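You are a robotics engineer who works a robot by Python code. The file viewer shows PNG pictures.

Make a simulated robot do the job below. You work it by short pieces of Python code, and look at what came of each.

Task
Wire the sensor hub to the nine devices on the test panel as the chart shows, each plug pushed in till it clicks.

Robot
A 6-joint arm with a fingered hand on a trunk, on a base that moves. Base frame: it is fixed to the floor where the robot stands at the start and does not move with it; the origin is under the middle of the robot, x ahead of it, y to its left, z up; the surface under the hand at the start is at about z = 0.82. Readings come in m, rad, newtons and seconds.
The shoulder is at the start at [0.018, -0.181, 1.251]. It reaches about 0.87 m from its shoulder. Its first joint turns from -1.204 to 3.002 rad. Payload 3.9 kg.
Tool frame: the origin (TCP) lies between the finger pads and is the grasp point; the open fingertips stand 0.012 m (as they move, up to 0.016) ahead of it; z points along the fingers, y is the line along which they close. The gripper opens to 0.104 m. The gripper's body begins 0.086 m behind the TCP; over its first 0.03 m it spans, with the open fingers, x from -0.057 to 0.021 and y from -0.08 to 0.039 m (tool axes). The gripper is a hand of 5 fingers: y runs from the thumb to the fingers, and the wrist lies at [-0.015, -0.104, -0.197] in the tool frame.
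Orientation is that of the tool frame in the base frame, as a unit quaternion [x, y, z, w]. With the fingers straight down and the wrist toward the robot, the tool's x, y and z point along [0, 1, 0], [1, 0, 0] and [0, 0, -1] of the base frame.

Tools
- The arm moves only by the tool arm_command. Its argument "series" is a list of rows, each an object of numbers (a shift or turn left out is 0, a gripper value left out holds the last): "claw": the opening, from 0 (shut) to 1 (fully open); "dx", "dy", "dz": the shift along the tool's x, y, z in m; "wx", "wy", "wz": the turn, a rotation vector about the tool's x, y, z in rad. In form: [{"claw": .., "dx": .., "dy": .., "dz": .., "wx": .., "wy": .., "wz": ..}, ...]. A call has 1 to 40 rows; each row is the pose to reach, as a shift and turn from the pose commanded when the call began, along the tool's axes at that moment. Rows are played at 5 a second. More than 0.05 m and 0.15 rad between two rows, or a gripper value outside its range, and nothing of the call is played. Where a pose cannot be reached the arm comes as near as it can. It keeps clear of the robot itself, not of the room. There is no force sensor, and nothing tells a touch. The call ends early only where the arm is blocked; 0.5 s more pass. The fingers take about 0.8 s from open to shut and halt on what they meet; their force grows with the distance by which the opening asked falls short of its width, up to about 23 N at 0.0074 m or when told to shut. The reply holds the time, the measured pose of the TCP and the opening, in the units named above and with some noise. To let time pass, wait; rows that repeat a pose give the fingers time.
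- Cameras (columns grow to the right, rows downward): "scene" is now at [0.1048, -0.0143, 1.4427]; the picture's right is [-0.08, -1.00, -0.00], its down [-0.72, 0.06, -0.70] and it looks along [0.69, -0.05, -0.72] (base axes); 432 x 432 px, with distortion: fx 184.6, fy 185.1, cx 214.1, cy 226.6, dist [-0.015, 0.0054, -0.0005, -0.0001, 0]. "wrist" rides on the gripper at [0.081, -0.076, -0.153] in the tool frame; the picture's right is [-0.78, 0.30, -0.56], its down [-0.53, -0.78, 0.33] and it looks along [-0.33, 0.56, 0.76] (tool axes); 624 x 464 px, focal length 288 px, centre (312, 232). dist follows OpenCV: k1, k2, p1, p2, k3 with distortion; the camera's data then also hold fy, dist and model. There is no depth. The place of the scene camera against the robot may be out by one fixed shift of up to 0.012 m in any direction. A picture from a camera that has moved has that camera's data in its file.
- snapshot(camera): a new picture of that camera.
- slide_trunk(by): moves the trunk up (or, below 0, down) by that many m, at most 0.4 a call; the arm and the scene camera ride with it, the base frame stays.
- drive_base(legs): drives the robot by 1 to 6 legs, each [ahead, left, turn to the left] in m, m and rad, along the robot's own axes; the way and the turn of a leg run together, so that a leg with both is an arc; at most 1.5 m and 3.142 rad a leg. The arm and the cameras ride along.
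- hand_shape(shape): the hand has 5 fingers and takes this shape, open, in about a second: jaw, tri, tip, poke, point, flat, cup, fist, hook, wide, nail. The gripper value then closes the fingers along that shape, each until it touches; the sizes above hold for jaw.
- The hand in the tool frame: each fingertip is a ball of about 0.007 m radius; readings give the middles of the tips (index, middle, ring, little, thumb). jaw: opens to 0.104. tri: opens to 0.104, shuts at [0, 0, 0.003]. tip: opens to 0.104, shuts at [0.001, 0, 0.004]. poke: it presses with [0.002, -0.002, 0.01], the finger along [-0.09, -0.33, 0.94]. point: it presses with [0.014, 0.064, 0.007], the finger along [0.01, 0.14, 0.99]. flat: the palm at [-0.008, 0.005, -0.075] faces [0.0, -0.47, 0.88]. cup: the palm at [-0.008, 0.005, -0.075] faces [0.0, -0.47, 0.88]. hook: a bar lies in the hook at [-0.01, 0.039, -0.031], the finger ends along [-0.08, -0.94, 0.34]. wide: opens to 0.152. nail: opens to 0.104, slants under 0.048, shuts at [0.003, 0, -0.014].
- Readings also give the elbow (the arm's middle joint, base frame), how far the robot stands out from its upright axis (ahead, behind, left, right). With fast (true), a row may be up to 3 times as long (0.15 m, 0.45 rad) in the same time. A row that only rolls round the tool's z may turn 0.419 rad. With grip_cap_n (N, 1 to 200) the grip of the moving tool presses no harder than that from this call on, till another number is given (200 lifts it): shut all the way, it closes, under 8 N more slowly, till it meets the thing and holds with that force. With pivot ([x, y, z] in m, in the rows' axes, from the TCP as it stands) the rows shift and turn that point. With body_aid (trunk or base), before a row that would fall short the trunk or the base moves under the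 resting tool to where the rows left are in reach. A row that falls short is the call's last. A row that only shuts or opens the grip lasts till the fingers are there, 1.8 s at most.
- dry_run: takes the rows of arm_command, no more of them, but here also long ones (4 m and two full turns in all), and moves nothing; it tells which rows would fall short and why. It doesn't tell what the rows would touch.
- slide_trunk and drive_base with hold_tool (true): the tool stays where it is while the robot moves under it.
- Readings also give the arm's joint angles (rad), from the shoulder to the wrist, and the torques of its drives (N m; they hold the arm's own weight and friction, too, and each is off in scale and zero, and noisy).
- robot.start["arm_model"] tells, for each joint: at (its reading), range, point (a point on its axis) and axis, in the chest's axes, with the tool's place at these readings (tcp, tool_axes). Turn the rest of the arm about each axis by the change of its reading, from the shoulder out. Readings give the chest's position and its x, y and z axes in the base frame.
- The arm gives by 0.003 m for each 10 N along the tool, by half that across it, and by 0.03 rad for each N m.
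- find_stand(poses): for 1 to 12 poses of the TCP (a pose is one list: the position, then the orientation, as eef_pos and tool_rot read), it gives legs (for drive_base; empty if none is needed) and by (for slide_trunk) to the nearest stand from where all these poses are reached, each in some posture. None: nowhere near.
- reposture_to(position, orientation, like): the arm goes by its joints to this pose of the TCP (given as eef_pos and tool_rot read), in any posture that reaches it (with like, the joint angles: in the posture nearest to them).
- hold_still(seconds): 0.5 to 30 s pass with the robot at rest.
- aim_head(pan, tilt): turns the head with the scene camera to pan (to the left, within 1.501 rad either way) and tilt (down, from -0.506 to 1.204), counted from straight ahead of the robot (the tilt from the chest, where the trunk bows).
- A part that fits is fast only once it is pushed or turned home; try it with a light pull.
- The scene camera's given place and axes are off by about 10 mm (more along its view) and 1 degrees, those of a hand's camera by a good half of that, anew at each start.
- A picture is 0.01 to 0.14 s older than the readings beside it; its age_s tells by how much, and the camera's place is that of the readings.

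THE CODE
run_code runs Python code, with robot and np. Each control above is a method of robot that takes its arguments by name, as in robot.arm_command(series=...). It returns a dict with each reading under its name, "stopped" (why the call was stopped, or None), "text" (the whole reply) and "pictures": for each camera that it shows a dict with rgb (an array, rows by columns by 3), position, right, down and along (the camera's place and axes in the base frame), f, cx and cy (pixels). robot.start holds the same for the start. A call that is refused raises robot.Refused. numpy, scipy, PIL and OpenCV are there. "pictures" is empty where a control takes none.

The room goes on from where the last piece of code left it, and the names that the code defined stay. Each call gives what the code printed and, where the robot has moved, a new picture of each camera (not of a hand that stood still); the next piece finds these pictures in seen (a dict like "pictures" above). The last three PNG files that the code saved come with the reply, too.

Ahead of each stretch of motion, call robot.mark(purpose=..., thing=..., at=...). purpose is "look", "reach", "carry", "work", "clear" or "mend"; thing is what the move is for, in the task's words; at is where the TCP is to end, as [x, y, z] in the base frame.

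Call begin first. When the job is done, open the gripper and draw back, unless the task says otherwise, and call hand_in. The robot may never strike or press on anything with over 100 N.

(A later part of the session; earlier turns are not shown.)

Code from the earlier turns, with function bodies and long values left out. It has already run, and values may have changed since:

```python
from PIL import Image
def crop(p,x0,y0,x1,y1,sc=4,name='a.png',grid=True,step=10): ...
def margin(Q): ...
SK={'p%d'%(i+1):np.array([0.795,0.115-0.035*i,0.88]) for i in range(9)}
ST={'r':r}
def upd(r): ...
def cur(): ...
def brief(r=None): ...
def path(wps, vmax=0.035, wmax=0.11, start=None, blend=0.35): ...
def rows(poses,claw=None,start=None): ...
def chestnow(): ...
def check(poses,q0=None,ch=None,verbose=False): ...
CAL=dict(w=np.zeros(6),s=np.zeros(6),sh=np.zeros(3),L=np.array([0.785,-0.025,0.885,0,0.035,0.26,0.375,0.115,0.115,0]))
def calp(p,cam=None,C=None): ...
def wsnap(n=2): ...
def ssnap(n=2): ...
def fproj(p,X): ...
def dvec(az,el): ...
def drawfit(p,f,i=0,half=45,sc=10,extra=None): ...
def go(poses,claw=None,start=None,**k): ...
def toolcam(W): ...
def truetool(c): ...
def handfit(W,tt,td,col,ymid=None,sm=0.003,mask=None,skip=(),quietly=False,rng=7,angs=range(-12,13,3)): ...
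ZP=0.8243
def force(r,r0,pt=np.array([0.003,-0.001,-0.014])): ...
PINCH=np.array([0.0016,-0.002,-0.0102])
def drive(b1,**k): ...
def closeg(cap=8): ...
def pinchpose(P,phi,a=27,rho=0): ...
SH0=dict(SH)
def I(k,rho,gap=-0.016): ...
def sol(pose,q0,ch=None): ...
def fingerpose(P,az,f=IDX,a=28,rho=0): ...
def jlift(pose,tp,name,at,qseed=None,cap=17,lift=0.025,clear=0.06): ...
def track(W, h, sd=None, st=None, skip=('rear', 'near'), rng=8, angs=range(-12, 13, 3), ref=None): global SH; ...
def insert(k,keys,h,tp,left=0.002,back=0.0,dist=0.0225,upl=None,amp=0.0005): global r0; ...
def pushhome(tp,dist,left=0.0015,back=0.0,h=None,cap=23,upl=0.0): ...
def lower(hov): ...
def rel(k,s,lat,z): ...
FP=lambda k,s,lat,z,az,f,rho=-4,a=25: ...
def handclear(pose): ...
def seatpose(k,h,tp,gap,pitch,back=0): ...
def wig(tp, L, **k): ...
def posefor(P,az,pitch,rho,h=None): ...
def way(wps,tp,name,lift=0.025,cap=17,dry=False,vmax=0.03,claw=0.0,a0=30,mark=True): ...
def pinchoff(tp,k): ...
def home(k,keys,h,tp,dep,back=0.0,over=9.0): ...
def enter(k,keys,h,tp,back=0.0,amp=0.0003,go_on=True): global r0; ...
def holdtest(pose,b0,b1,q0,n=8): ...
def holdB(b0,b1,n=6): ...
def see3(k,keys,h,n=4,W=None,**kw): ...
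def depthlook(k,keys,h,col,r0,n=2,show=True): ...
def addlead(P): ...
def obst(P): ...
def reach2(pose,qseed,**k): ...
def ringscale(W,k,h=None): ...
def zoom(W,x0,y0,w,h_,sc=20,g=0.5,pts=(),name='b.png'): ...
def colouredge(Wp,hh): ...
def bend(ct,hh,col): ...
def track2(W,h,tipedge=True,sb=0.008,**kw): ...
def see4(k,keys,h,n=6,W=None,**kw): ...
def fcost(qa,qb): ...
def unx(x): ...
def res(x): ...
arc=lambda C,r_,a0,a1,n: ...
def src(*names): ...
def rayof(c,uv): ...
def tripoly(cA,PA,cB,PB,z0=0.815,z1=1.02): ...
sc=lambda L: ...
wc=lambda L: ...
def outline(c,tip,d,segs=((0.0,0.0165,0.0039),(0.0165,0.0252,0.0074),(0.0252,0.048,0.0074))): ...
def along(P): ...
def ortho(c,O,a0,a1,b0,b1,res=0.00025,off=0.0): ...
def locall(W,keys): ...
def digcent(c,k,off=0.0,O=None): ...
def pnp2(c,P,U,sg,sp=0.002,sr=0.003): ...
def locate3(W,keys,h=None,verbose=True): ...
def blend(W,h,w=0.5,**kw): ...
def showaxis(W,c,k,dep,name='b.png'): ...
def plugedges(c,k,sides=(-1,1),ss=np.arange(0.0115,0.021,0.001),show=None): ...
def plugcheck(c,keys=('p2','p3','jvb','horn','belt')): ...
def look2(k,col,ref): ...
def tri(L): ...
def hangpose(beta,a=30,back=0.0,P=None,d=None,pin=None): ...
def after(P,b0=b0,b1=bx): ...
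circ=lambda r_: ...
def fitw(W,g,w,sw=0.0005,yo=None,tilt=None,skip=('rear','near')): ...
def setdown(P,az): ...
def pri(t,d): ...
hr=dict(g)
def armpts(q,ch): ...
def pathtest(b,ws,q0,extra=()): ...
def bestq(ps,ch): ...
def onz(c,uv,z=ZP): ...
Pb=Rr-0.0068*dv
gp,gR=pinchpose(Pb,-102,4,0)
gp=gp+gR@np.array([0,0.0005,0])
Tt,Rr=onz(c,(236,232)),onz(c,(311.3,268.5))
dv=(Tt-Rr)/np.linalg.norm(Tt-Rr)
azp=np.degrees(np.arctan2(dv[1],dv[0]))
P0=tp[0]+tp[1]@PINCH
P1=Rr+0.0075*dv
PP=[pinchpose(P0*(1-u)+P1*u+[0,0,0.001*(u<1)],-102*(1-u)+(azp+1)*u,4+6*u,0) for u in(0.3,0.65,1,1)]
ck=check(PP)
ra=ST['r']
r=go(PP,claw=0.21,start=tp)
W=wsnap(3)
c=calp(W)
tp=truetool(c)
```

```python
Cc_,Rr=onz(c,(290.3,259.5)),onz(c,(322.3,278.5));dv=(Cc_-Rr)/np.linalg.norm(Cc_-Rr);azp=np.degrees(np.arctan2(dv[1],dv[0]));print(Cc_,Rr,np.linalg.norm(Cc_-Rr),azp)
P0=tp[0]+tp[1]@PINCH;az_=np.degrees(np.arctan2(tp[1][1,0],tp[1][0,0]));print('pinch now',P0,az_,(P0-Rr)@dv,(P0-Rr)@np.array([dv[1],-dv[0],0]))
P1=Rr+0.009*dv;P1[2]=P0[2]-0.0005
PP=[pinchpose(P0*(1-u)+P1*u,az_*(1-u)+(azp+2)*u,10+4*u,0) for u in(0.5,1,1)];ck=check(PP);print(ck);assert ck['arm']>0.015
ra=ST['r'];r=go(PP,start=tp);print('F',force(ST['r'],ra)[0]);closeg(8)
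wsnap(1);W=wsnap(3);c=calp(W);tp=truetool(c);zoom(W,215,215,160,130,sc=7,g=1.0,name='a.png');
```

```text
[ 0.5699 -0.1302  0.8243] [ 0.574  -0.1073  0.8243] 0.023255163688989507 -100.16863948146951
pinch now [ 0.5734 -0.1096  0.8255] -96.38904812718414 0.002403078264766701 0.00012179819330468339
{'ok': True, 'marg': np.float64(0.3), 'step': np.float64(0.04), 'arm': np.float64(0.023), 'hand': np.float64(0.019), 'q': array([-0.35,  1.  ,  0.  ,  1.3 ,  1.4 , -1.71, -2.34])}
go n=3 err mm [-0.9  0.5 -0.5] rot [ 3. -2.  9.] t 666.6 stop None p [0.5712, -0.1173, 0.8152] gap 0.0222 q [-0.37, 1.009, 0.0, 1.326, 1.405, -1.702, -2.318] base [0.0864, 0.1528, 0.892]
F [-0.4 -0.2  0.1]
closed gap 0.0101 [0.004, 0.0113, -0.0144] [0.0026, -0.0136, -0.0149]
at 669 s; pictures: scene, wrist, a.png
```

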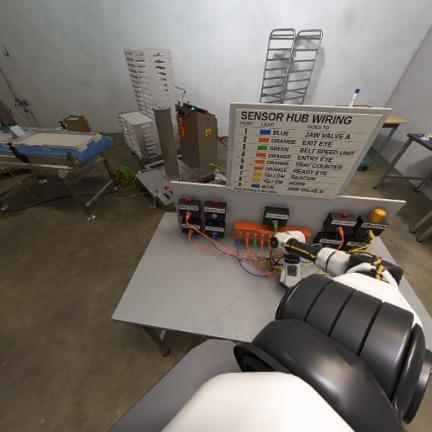

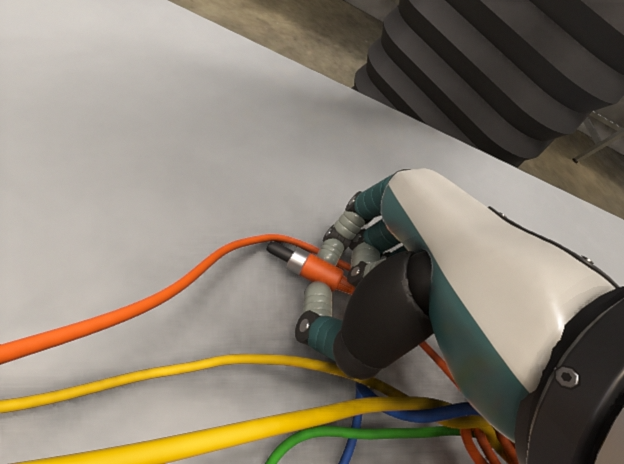

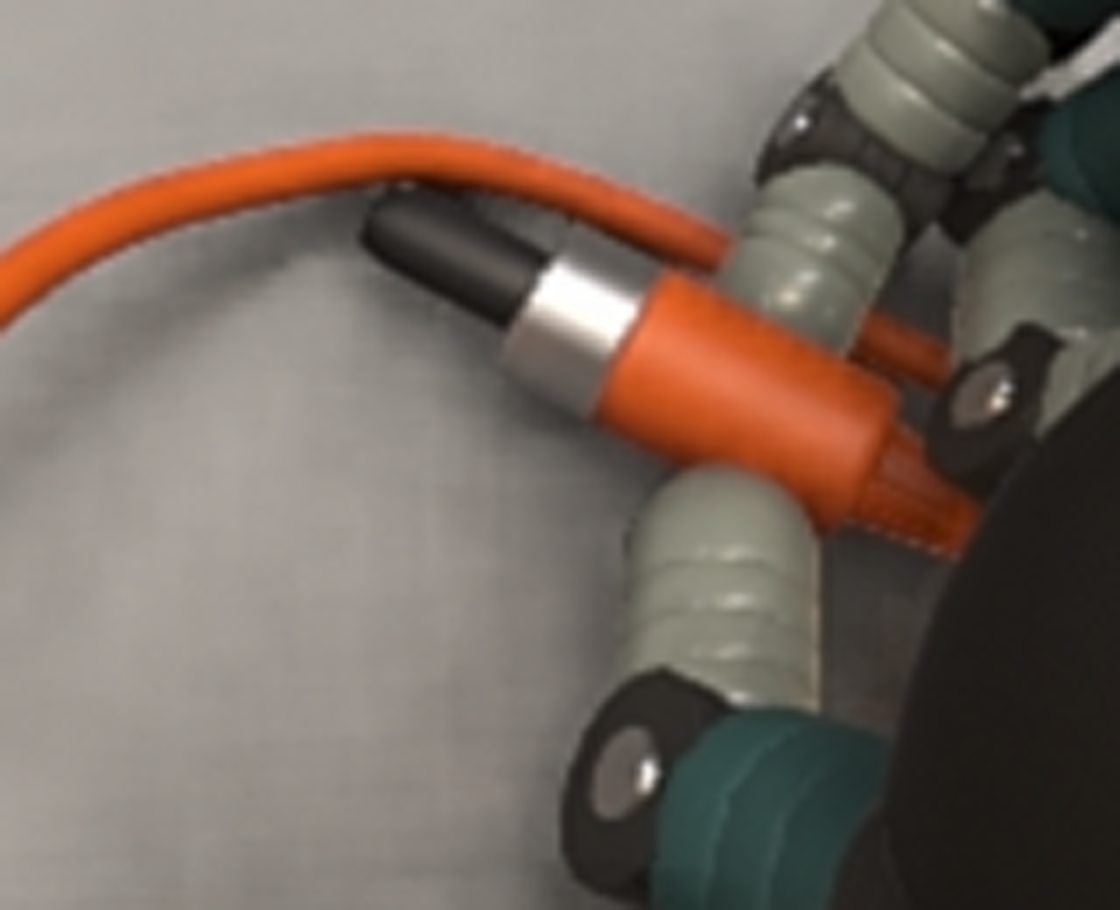

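```python
SH=dict(SH0);d0=np.array([np.cos(0.2),0.06,np.sin(0.2)]);g=handfit(W,np.array([0.003,-0.002,-0.012])+0.038*d0,d0/np.linalg.norm(d0),'orange',skip=('rear','near'),angs=range(-12,13,3))
P0=tp[0]+tp[1]@PINCH
wps=[pinchpose(P0-0.006*dv+[0.002,0,0.018],-99,14,0),pinchpose((0.572,-0.105,0.865),-112,20,0),pinchpose((0.555,-0.095,0.90),-138,32,0)]
PP=path(wps,vmax=0.018,wmax=0.11,start=tp);ck=check(PP);print(len(PP),ck);assert ck['arm']>0.012 and ck['marg']>0.1 and ck['hand']>0.005
robot.mark(purpose='carry',thing='orange plug of the port 6 lead to the ready eye',at=I('ready',22,0.016)[0].tolist())
r=go(PP,claw=0.0,start=tp,grip_cap_n=12);print(r['fingertips'][0],r['fingertips'][4])
wsnap(1);W=wsnap(4);c=calp(W);tp=truetool(c);g=handfit(W,g['tip'],g['d'],'orange',skip=('rear','near'),angs=range(-12,13,3));Image.fromarray(drawfit(toolcam(W),g,0,55,9)).save('a.png')
S=ssnap(6);crop(S,215,215,345,300,sc=8,name='b.png')
```

```text
in hand tip [37.1  2.2 -0.8] mid [  2.8  -3.3 -16.2] yaw 8.4 tilt 24.3 n 44 rms 0.23 sd 0.64
10 {'ok': True, 'marg': np.float64(0.3), 'step': np.float64(0.1), 'arm': np.float64(0.024), 'hand': np.float64(0.025), 'q': array([-0.45,  1.22,  0.  ,  1.29,  1.93, -1.67, -1.65])}
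go n=10 err mm [-2.9 -1.3 -0.3] rot [ 1.  3. -3.] t 671.0 stop None p [0.5536, -0.0949, 0.8908] gap 0.0087 q [-0.482, 1.25, 0.0, 1.321, 1.967, -1.634, -1.639] base [0.0864, 0.1528, 0.892]
[0.004, 0.0113, -0.0144] [0.002, -0.0131, -0.0152]
in hand tip [36.8 -0.6 -0. ] mid [  2.2  -2.6 -15.5] yaw 2.9 tilt 24.1 n 45 rms 0.33 sd 0.5
at 671 s; pictures: scene, wrist, a.png, b.png
```

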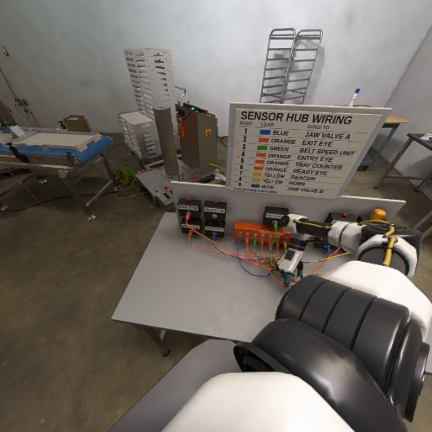

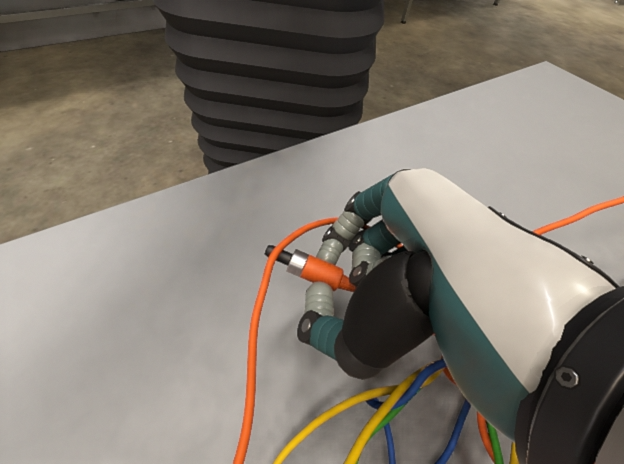

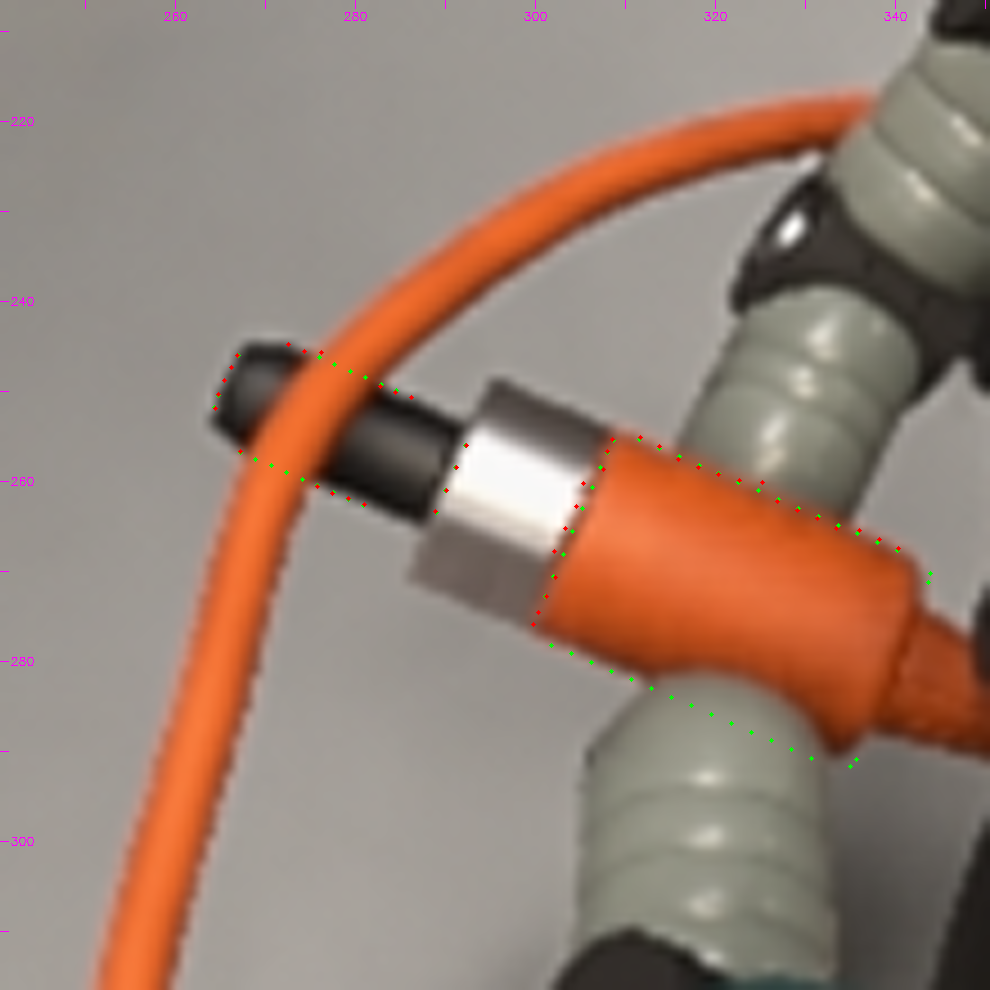

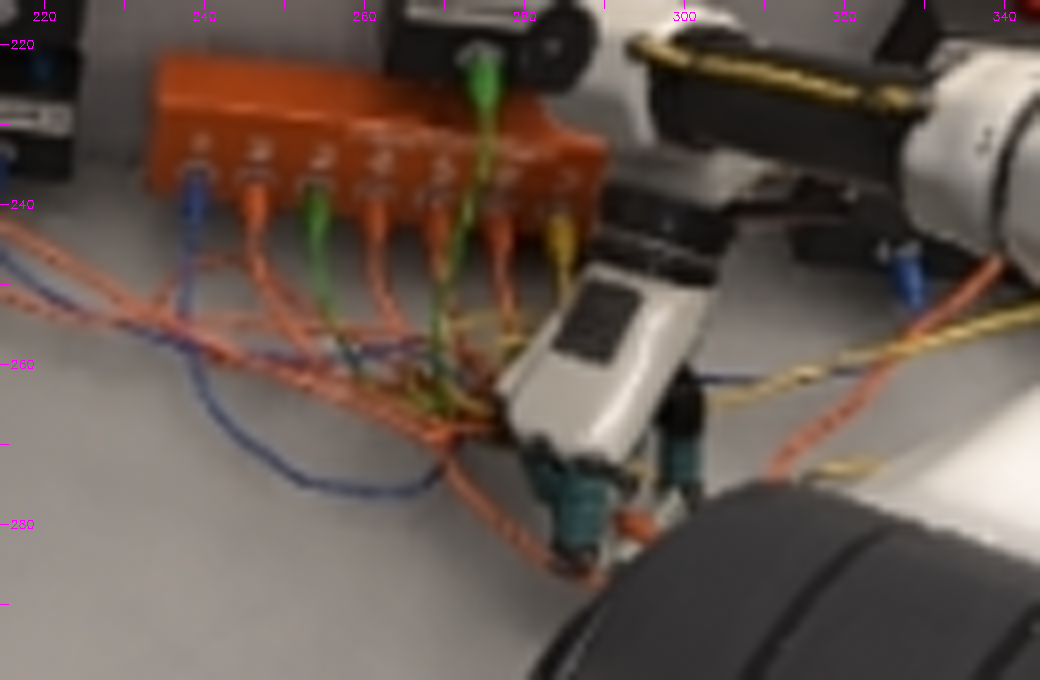

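```python
P0=tp[0]+tp[1]@PINCH;dv=dvec(np.radians(-138),0)
wps=[pinchpose(P0-0.010*dv+[0,0,0.002],-138,16,0),pinchpose(P0-0.016*dv+[0,0,0.012],-142,2,0)]
PP=path(wps,vmax=0.018,wmax=0.11,start=tp);ck=check(PP);print(len(PP),ck);assert ck['arm']>0.012 and ck['marg']>0.1 and ck['hand']>0.005
robot.mark(purpose='mend',thing='tray lead caught on the plug',at=PP[-1][0].tolist())
r=go(PP,claw=0.0,start=tp);print(r['fingertips'][0],r['fingertips'][4])
wsnap(1);W=wsnap(4);c=calp(W);tp=truetool(c);g=handfit(W,g['tip'],g['d'],'orange',skip=('rear','near'),angs=range(-12,13,3));Image.fromarray(drawfit(toolcam(W),g,0,55,9)).save('a.png')
```

```text
7 {'ok': False, 'marg': np.float64(0.14), 'step': np.float64(0.28), 'arm': np.float64(0.042), 'hand': np.float64(0.038), 'q': array([-0.83,  1.47,  0.  ,  1.38,  2.46, -1.06, -2.16])}
go n=7 err mm [5.1 6.1 8.8] rot [ -13. -269.   67.] t 672.4 stop None p [0.5631, -0.0875, 0.8922] gap 0.0087 q [-1.101, 1.728, 0.0, 1.353, 2.719, -1.1, -2.175] base [0.0864, 0.1529, 0.892]
[0.004, 0.0113, -0.0144] [0.002, -0.0131, -0.0152]
in hand tip [37.4 -0.8 -0.6] mid [  2.2  -2.2 -15. ] yaw 2.1 tilt 22.3 n 49 rms 0.23 sd 0.46
at 673 s; pictures: scene, wrist, a.png
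```

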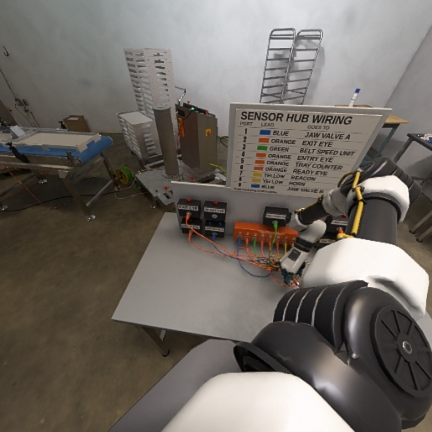

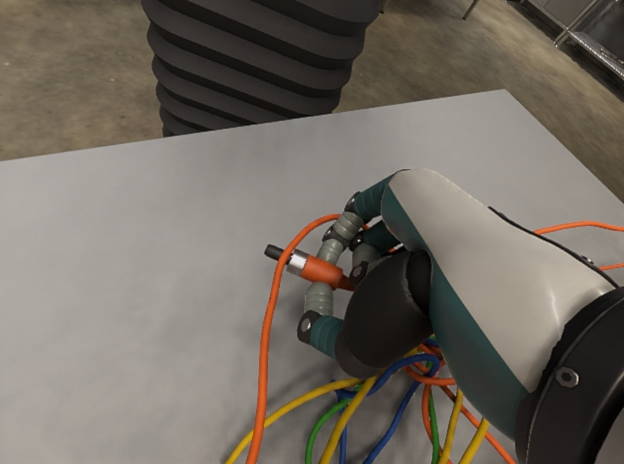

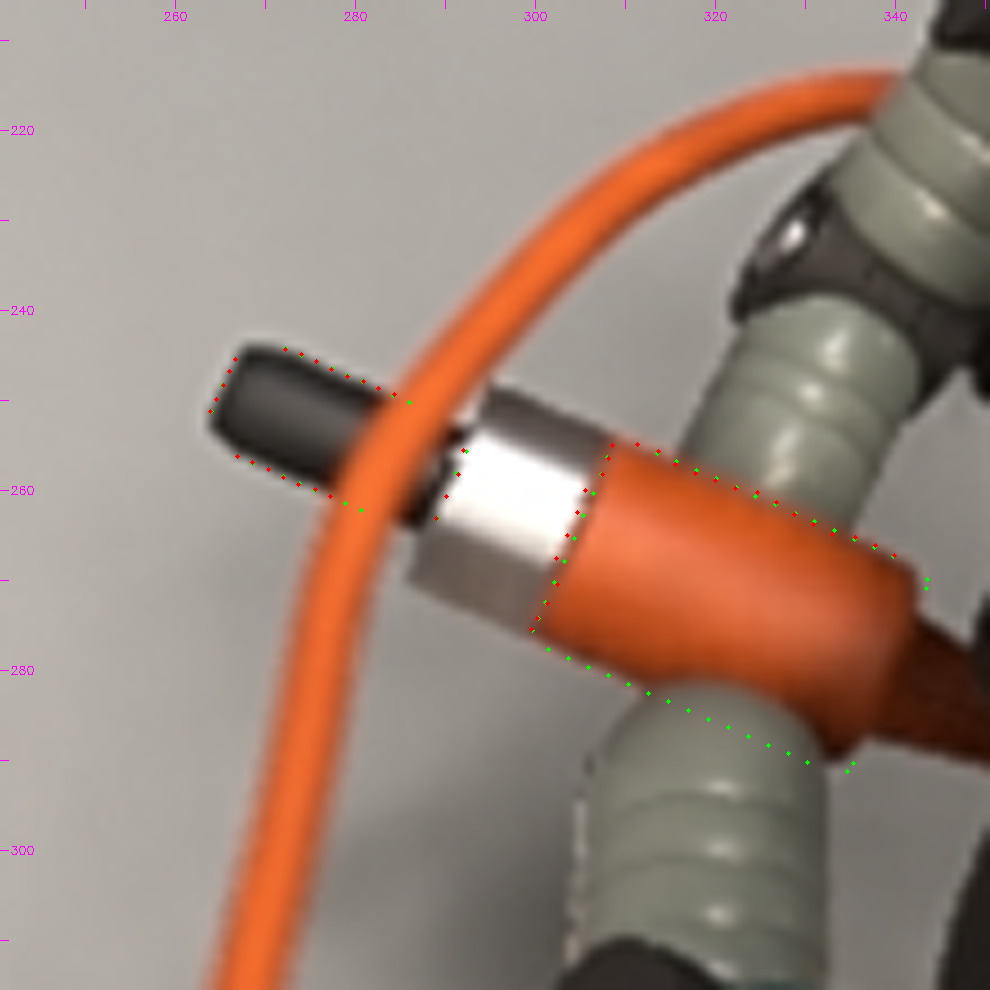

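```python
print(ST['r']['text'][:700]);q=np.array(ST['r']['joint angles']);ch=chestnow()
P0=tp[0]+tp[1]@PINCH;print(P0,np.degrees(np.arctan2(tp[1][1,0],tp[1][0,0])),np.degrees(np.arcsin(tp[1][2,0])),tp[0]+tp[1]@g['tip'])
for P,az,a in [((0.575,-0.088,0.875),-120,10),((0.582,-0.082,0.855),-104,0),((0.582,-0.082,0.86),-104,-12),((0.582,-0.082,0.862),-100,-22),((0.582,-0.082,0.862),-90,-22),((0.582,-0.082,0.89),-100,0),((0.582,-0.082,0.90),-104,8)]:
    ps=pinchpose(P,az,a,0);qq,ok=sol(ps,[-0.5,1.15,0,1.35,1.7,-1.5,-2.3],ch);A=armpts(qq,ch);print(P,az,a,ok,round(margin(qq),2),qq.round(2),'leads',obst(A[2:4]).round(3),'hand',handclear(ps).min(),(ps[0]+ps[1]@g['tip']).round(3))
```

```text
time_s: 672.4
eef_pos: [0.5631, -0.0875, 0.8922]
tool_rot: [-0.353, 0.923, -0.055, -0.141]
finger_gap: 0.0087
shape: nail
fingertips: [[0.004, 0.0113, -0.0144], [-0.008, -0.002, -0.059], [-0.0249, -0.0043, -0.0662], [-0.0363, -0.0048, -0.0715], [0.002, -0.0131, -0.0152]]
joint angles: [-1.101, 1.728, 0.0, 1.353, 2.719, -1.1, -2.175]
joint torques: [5.91, 7.65, -0.13, -2.14, -0.02, -0.82, 0.19]
elbow: [0.5236, -0.1076, 1.3496]
out of reach, approached as far as the arm can: row 4 (row 4: the arm can't take that pose from this posture; short by 0.003 m and 0.07 rad)
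joints allow a turn about the tool's z of: [0.0, 0.0]
trunk travel left (down, up): [-0.454, 0.003]
robot x, y, heading: [0.0864,
[ 0.5651 -0.0873  0.9003] -138.1107630590065 17.43100484998351 [ 0.5367 -0.1111  0.9019]
(0.575, -0.088, 0.875) -120 10 True 0.5 [-0.65  1.34  0.    1.4   2.03 -1.34 -2.13] leads [0.118 0.107] hand 0.056 [ 0.555 -0.119  0.872]
(0.582, -0.082, 0.855) -104 0 True 0.59 [-0.56  1.25  0.    1.39  1.87 -1.41 -2.41] leads [0.107 0.107] hand 0.046 [ 0.572 -0.116  0.845]
(0.582, -0.082, 0.86) -104 -12 True 0.28 [-0.74  1.37  0.    1.35  2.21 -1.22 -2.72] leads [0.124 0.13 ] hand 0.055 [ 0.573 -0.114  0.843]
(0.582, -0.082, 0.862) -100 -22 True 0.01 [-0.75  1.36  0.    1.27  2.33 -1.26 -2.99] leads [0.122 0.14 ] hand 0.056 [ 0.576 -0.111  0.84 ]
(0.582, -0.082, 0.862) -90 -22 False 0.0 [-0.65  1.3   0.    1.28  2.14 -1.38 -3.  ] leads [0.116 0.127] hand 0.056 [ 0.581 -0.112  0.84 ]
(0.582, -0.082, 0.89) -100 0 True 0.31 [-0.84  1.54  0.    1.48  2.18 -1.21 -2.53] leads [0.131 0.111] hand 0.062 [ 0.575 -0.117  0.88 ]
(0.582, -0.082, 0.9) -104 8 True 0.41 [-0.74  1.49  0.    1.51  2.05 -1.32 -2.29] leads [0.136 0.107] hand 0.056 [ 0.572 -0.117  0.895]
at 673 s; pictures: none, as the robot has not moved
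```

```python
wps=[((0.575,-0.086,0.875),-120,-20,0),((0.583,-0.08,0.857),-104,-42,0)]
PP=way(wps,tp,'',lift=0,dry=True,vmax=0.02);ck=check(PP[1:]);x=robot.dry_run(series=rows(PP,0.0,tp));print(x['text'][:260]);assert 'every row' in x['text'] and ck['ok']
r=go(PP,claw=0.0,start=tp);print(r['fingertips'][0],r['fingertips'][4])
wsnap(1);W=wsnap(4);c=calp(W);tp=truetool(c);g=handfit(W,g['tip'],g['d'],'orange',skip=('rear','near'),angs=range(-12,13,3));zoom(W,195,195,180,150,sc=6,g=1.0,name='a.png');print(tp[0]+tp[1]@g['tip'])
```

```text
10 {'ok': True, 'marg': np.float64(0.3), 'step': np.float64(0.35), 'arm': np.float64(0.055), 'hand': np.float64(0.052), 'q': array([-0.71,  1.34,  0.  ,  1.35,  2.17, -1.25, -2.71])} q2max 1.69
every row is in reach
fingertips at the last pose, as now bent (base frame): [[0.568, -0.08, 0.863], [0.581, -0.081, 0.91], [0.587, -0.067, 0.92], [0.591, -0.057, 0.928], [0.592, -0.084, 0.865]]
go n=10 err mm [-0.2  1.8 -3.6] rot [ 2.  6. -1.] t 677.3 stop None p [0.5822, -0.0777, 0.851] gap 0.0087 q [-0.787, 1.408, 0.0, 1.377, 2.262, -1.185, -2.735] base [0.0864, 0.1528, 0.892]
[0.004, 0.0113, -0.0144] [0.002, -0.0131, -0.0152]
in hand tip [37.6 -0.5 -0.5] mid [  2.4  -1.7 -14.6] yaw 1.8 tilt 21.7 n 50 rms 0.25 sd 0.54
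[ 0.5711 -0.1118  0.8424]
at 677 s; pictures: scene, wrist, a.png
```

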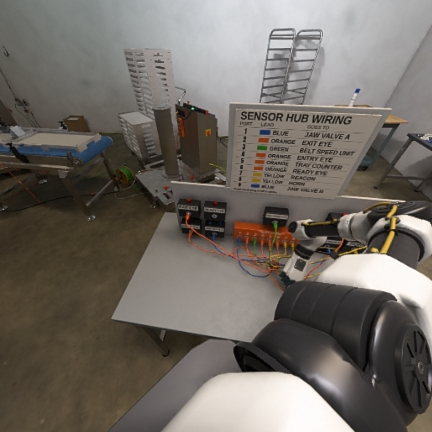

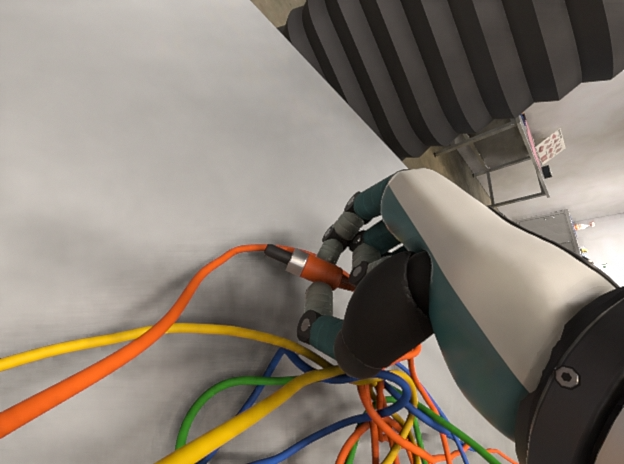

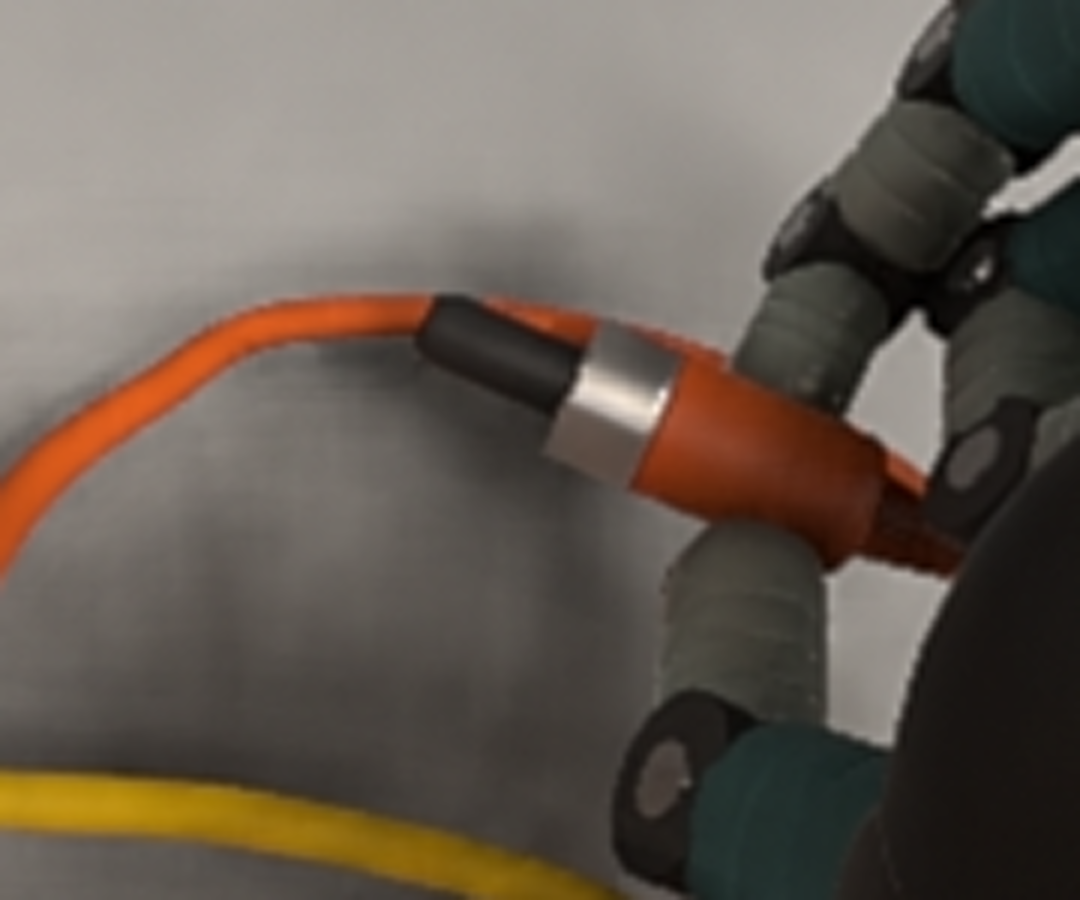

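```python
wps=[((0.578,-0.082,0.88),-112,-14,0),((0.556,-0.092,0.90),-137,4,0)]
PP=way(wps,tp,'',lift=0,dry=True,vmax=0.025);ck=check(PP[1:]);x=robot.dry_run(series=rows(PP,0.0,tp));print(x['text'][:60]);assert 'every row' in x['text'] and ck['ok'] and ck['arm']>0.012
robot.mark(purpose='carry',thing='orange plug of the port 6 lead to the ready eye',at=I('ready',22,0.016)[0].tolist())
r=go(PP,claw=0.0,start=tp);W=wsnap(2);rA=ST['r']
v=toolcam(W);pin=fproj(v,np.array([g['tip']-s_*g['d'] for s_ in np.arange(0.002,0.015,0.001)])).round().astype(int);red=(W['rgb'][pin[:,1],pin[:,0]].astype(int)@[1,0,-1]).max();print('red on pin',red)
if red<50:
    b0=np.array(ST['r']['robot x, y, heading']);bR=np.array([0.085,0.43,np.radians(18)])
    drive(b0*0.55+bR*0.45);print('F',force(ST['r'],rA)[0])
wsnap(1);W=wsnap(4);c=calp(W);tp=truetool(c);g=handfit(W,g['tip'],g['d'],'orange',skip=('rear','near'),angs=range(-12,13,3));Image.fromarray(drawfit(toolcam(W),g,0,55,9)).save('a.png')
S=ssnap(8);crop(S,190,200,340,310,sc=7,name='b.png')
```

```text
11 {'ok': True, 'marg': np.float64(0.25), 'step': np.float64(0.25), 'arm': np.float64(0.03), 'hand': np.float64(0.031), 'q': array([-0.37,  1.17,  0.  ,  1.27,  1.85, -1.75, -1.62])} q2max 1.38
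every row is in reach
fingertips at the last pose, as now be
go n=11 err mm [-1.3  0.4 -0.6] rot [2. 1. 1.] t 679.9 stop None p [0.5527, -0.0939, 0.8912] gap 0.0087 q [-0.407, 1.196, 0.0, 1.299, 1.887, -1.723, -1.614] base [0.0864, 0.1528, 0.892]
red on pin 15
drive clear [0.037 0.045] max base x 0.086 tcp ends [ 0.47  -0.078  0.894]
t 681.9 stop None p [0.4709, -0.084, 0.8925] gap 0.0087 q [-0.405, 1.196, 0.0, 1.3, 1.883, -1.724, -1.609] base [0.0843, 0.2753, 0.627]
F [-0.7 -0.6 -0.7]
in hand tip [37.4 -1.5 -0.4] mid [  2.7  -2.5 -15.9] yaw 1.5 tilt 24.1 n 52 rms 0.28 sd 0.47
at 682 s; pictures: scene, wrist, a.png, b.png
```

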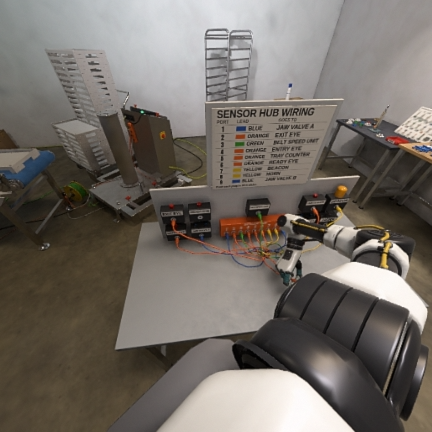

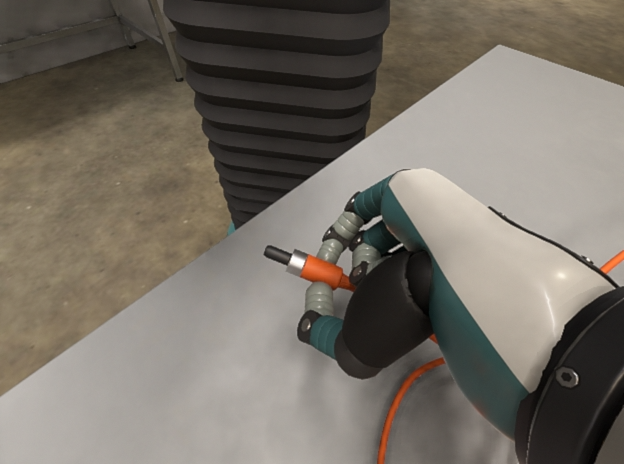

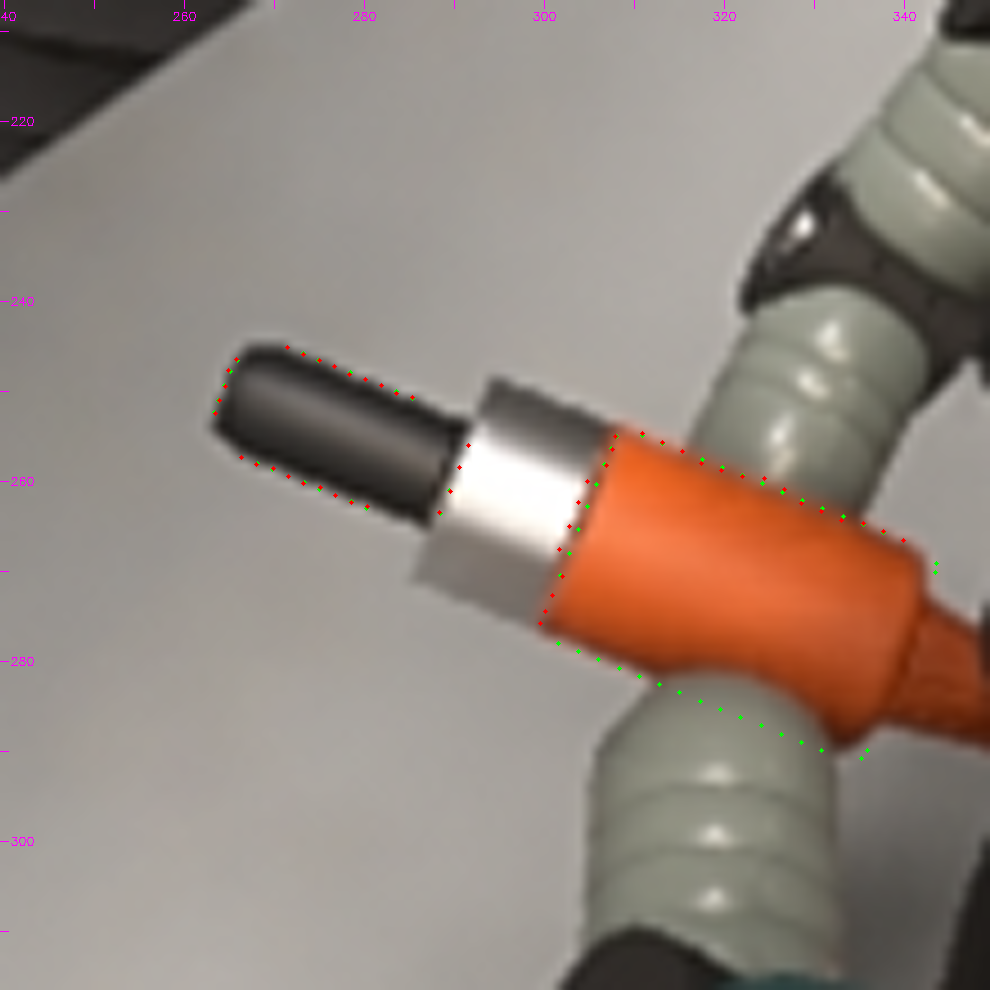

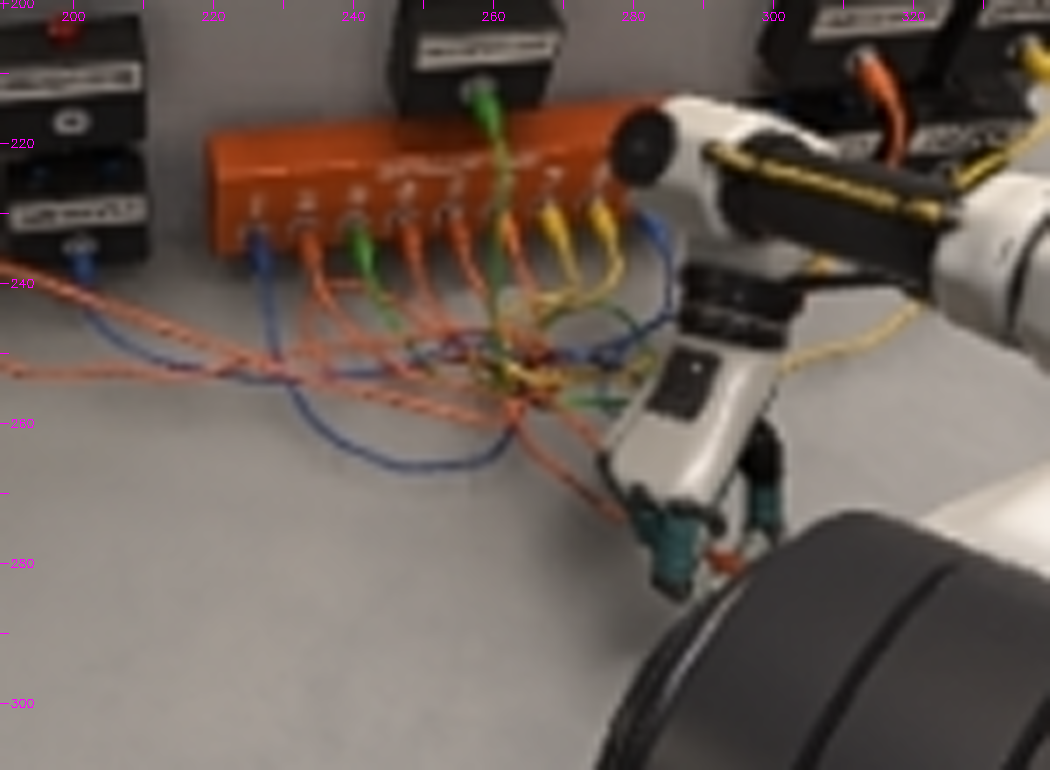

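```python
r=ST['r'];print({k:r[k] for k in r if k not in('pictures','text')})
print(cur());print(hr.keys(),g.keys());print(g['tip'],g['d'],SH0,hr.get('sh'));print(bR,SK['ready'],CAL['L'])
S=ssnap(2);Image.fromarray(np.clip(S['rgb'],0,255).astype(np.uint8)).resize((1080,1080),Image.BICUBIC).save('s.png')
W0=wsnap(4);Image.fromarray(np.clip(W0['rgb'],0,255).astype(np.uint8)).resize((1248,928),Image.BICUBIC).save('w.png')
```

```text
{'stopped': None, 'time_s': 681.9, 'eef_pos': [0.4709, -0.084, 0.8925], 'tool_rot': [-0.228, 0.929, -0.071, -0.284], 'finger_gap': 0.0087, 'shape': 'nail', 'fingertips': [[0.004, 0.0113, -0.0144], [-0.008, -0.002, -0.059], [-0.0249, -0.0043, -0.0662], [-0.0363, -0.0048, -0.0715], [0.002, -0.0131, -0.0152]], 'joint angles': [-0.405, 1.196, 0.0, 1.3, 1.883, -1.724, -1.609], 'joint torques': [3.72, 14.73, -0.13, 0.53, -0.1, -0.88, 0.08], 'elbow': [0.3658, -0.1234, 1.2283], 'trunk travel left (down, up)': [-0.454, 0.003], 'robot x, y, heading': [0.0843, 0.2753, 0.627], 'stands out': [0.284, 0.321, 0.284, 0.694], 'chest position': [0.0656, 0.2573, 1.3505], 'chest axes': [[0.8107, 0.5855, 0.0003], [-0.5855, 0.8107, 0.0045], [0.0024, -0.0038, 1.0]], 'head pan, tilt': [-0.75, 0.78]}
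(array([ 0.4709, -0.084 ,  0.8925]), array([[-0.7349, -0.4636, -0.4949],
       [-0.383 ,  0.886 , -0.2612],
       [ 0.5596, -0.0024, -0.8287]]))
dict_keys(['tip', 'd', 'sh', 'D', 'n', 'rms', 'sd', 'rr', 'cW', 'mid', 'fm', 'col']) dict_keys(['tip', 'd', 'sh', 'D', 'n', 'rms', 'sd', 'rr', 'cW', 'mid'])
[ 0.0374 -0.0015 -0.0004] [0.9123 0.0258 0.4087] {'rp': np.float64(0.00392787072234582), 'rt': 0.0028, 'ch': 0.0012, 's1': np.float64(0.01652777725016757), 's2': np.float64(0.02504691829612281), 's3': 0.0476, 'rb': np.float64(0.007396315366533489), 'rc': 0.0075} {'rp': np.float64(0.00392787072234582), 'rt': 0.0028, 'ch': 0.0012, 's1': np.float64(0.01652777725016757), 's2': np.float64(0.02504691829612281), 's3': 0.0476, 'rb': np.float64(0.007396315366533489), 'rc': 0.0075}
[0.085  0.43   0.3142] [0.7848 0.2581 0.9867] [ 0.7888 -0.0119  0.8667  0.015   0.036   0.27    0.39    0.12    0.12    0.    ]
at 682 s; pictures: s.png, w.png
```

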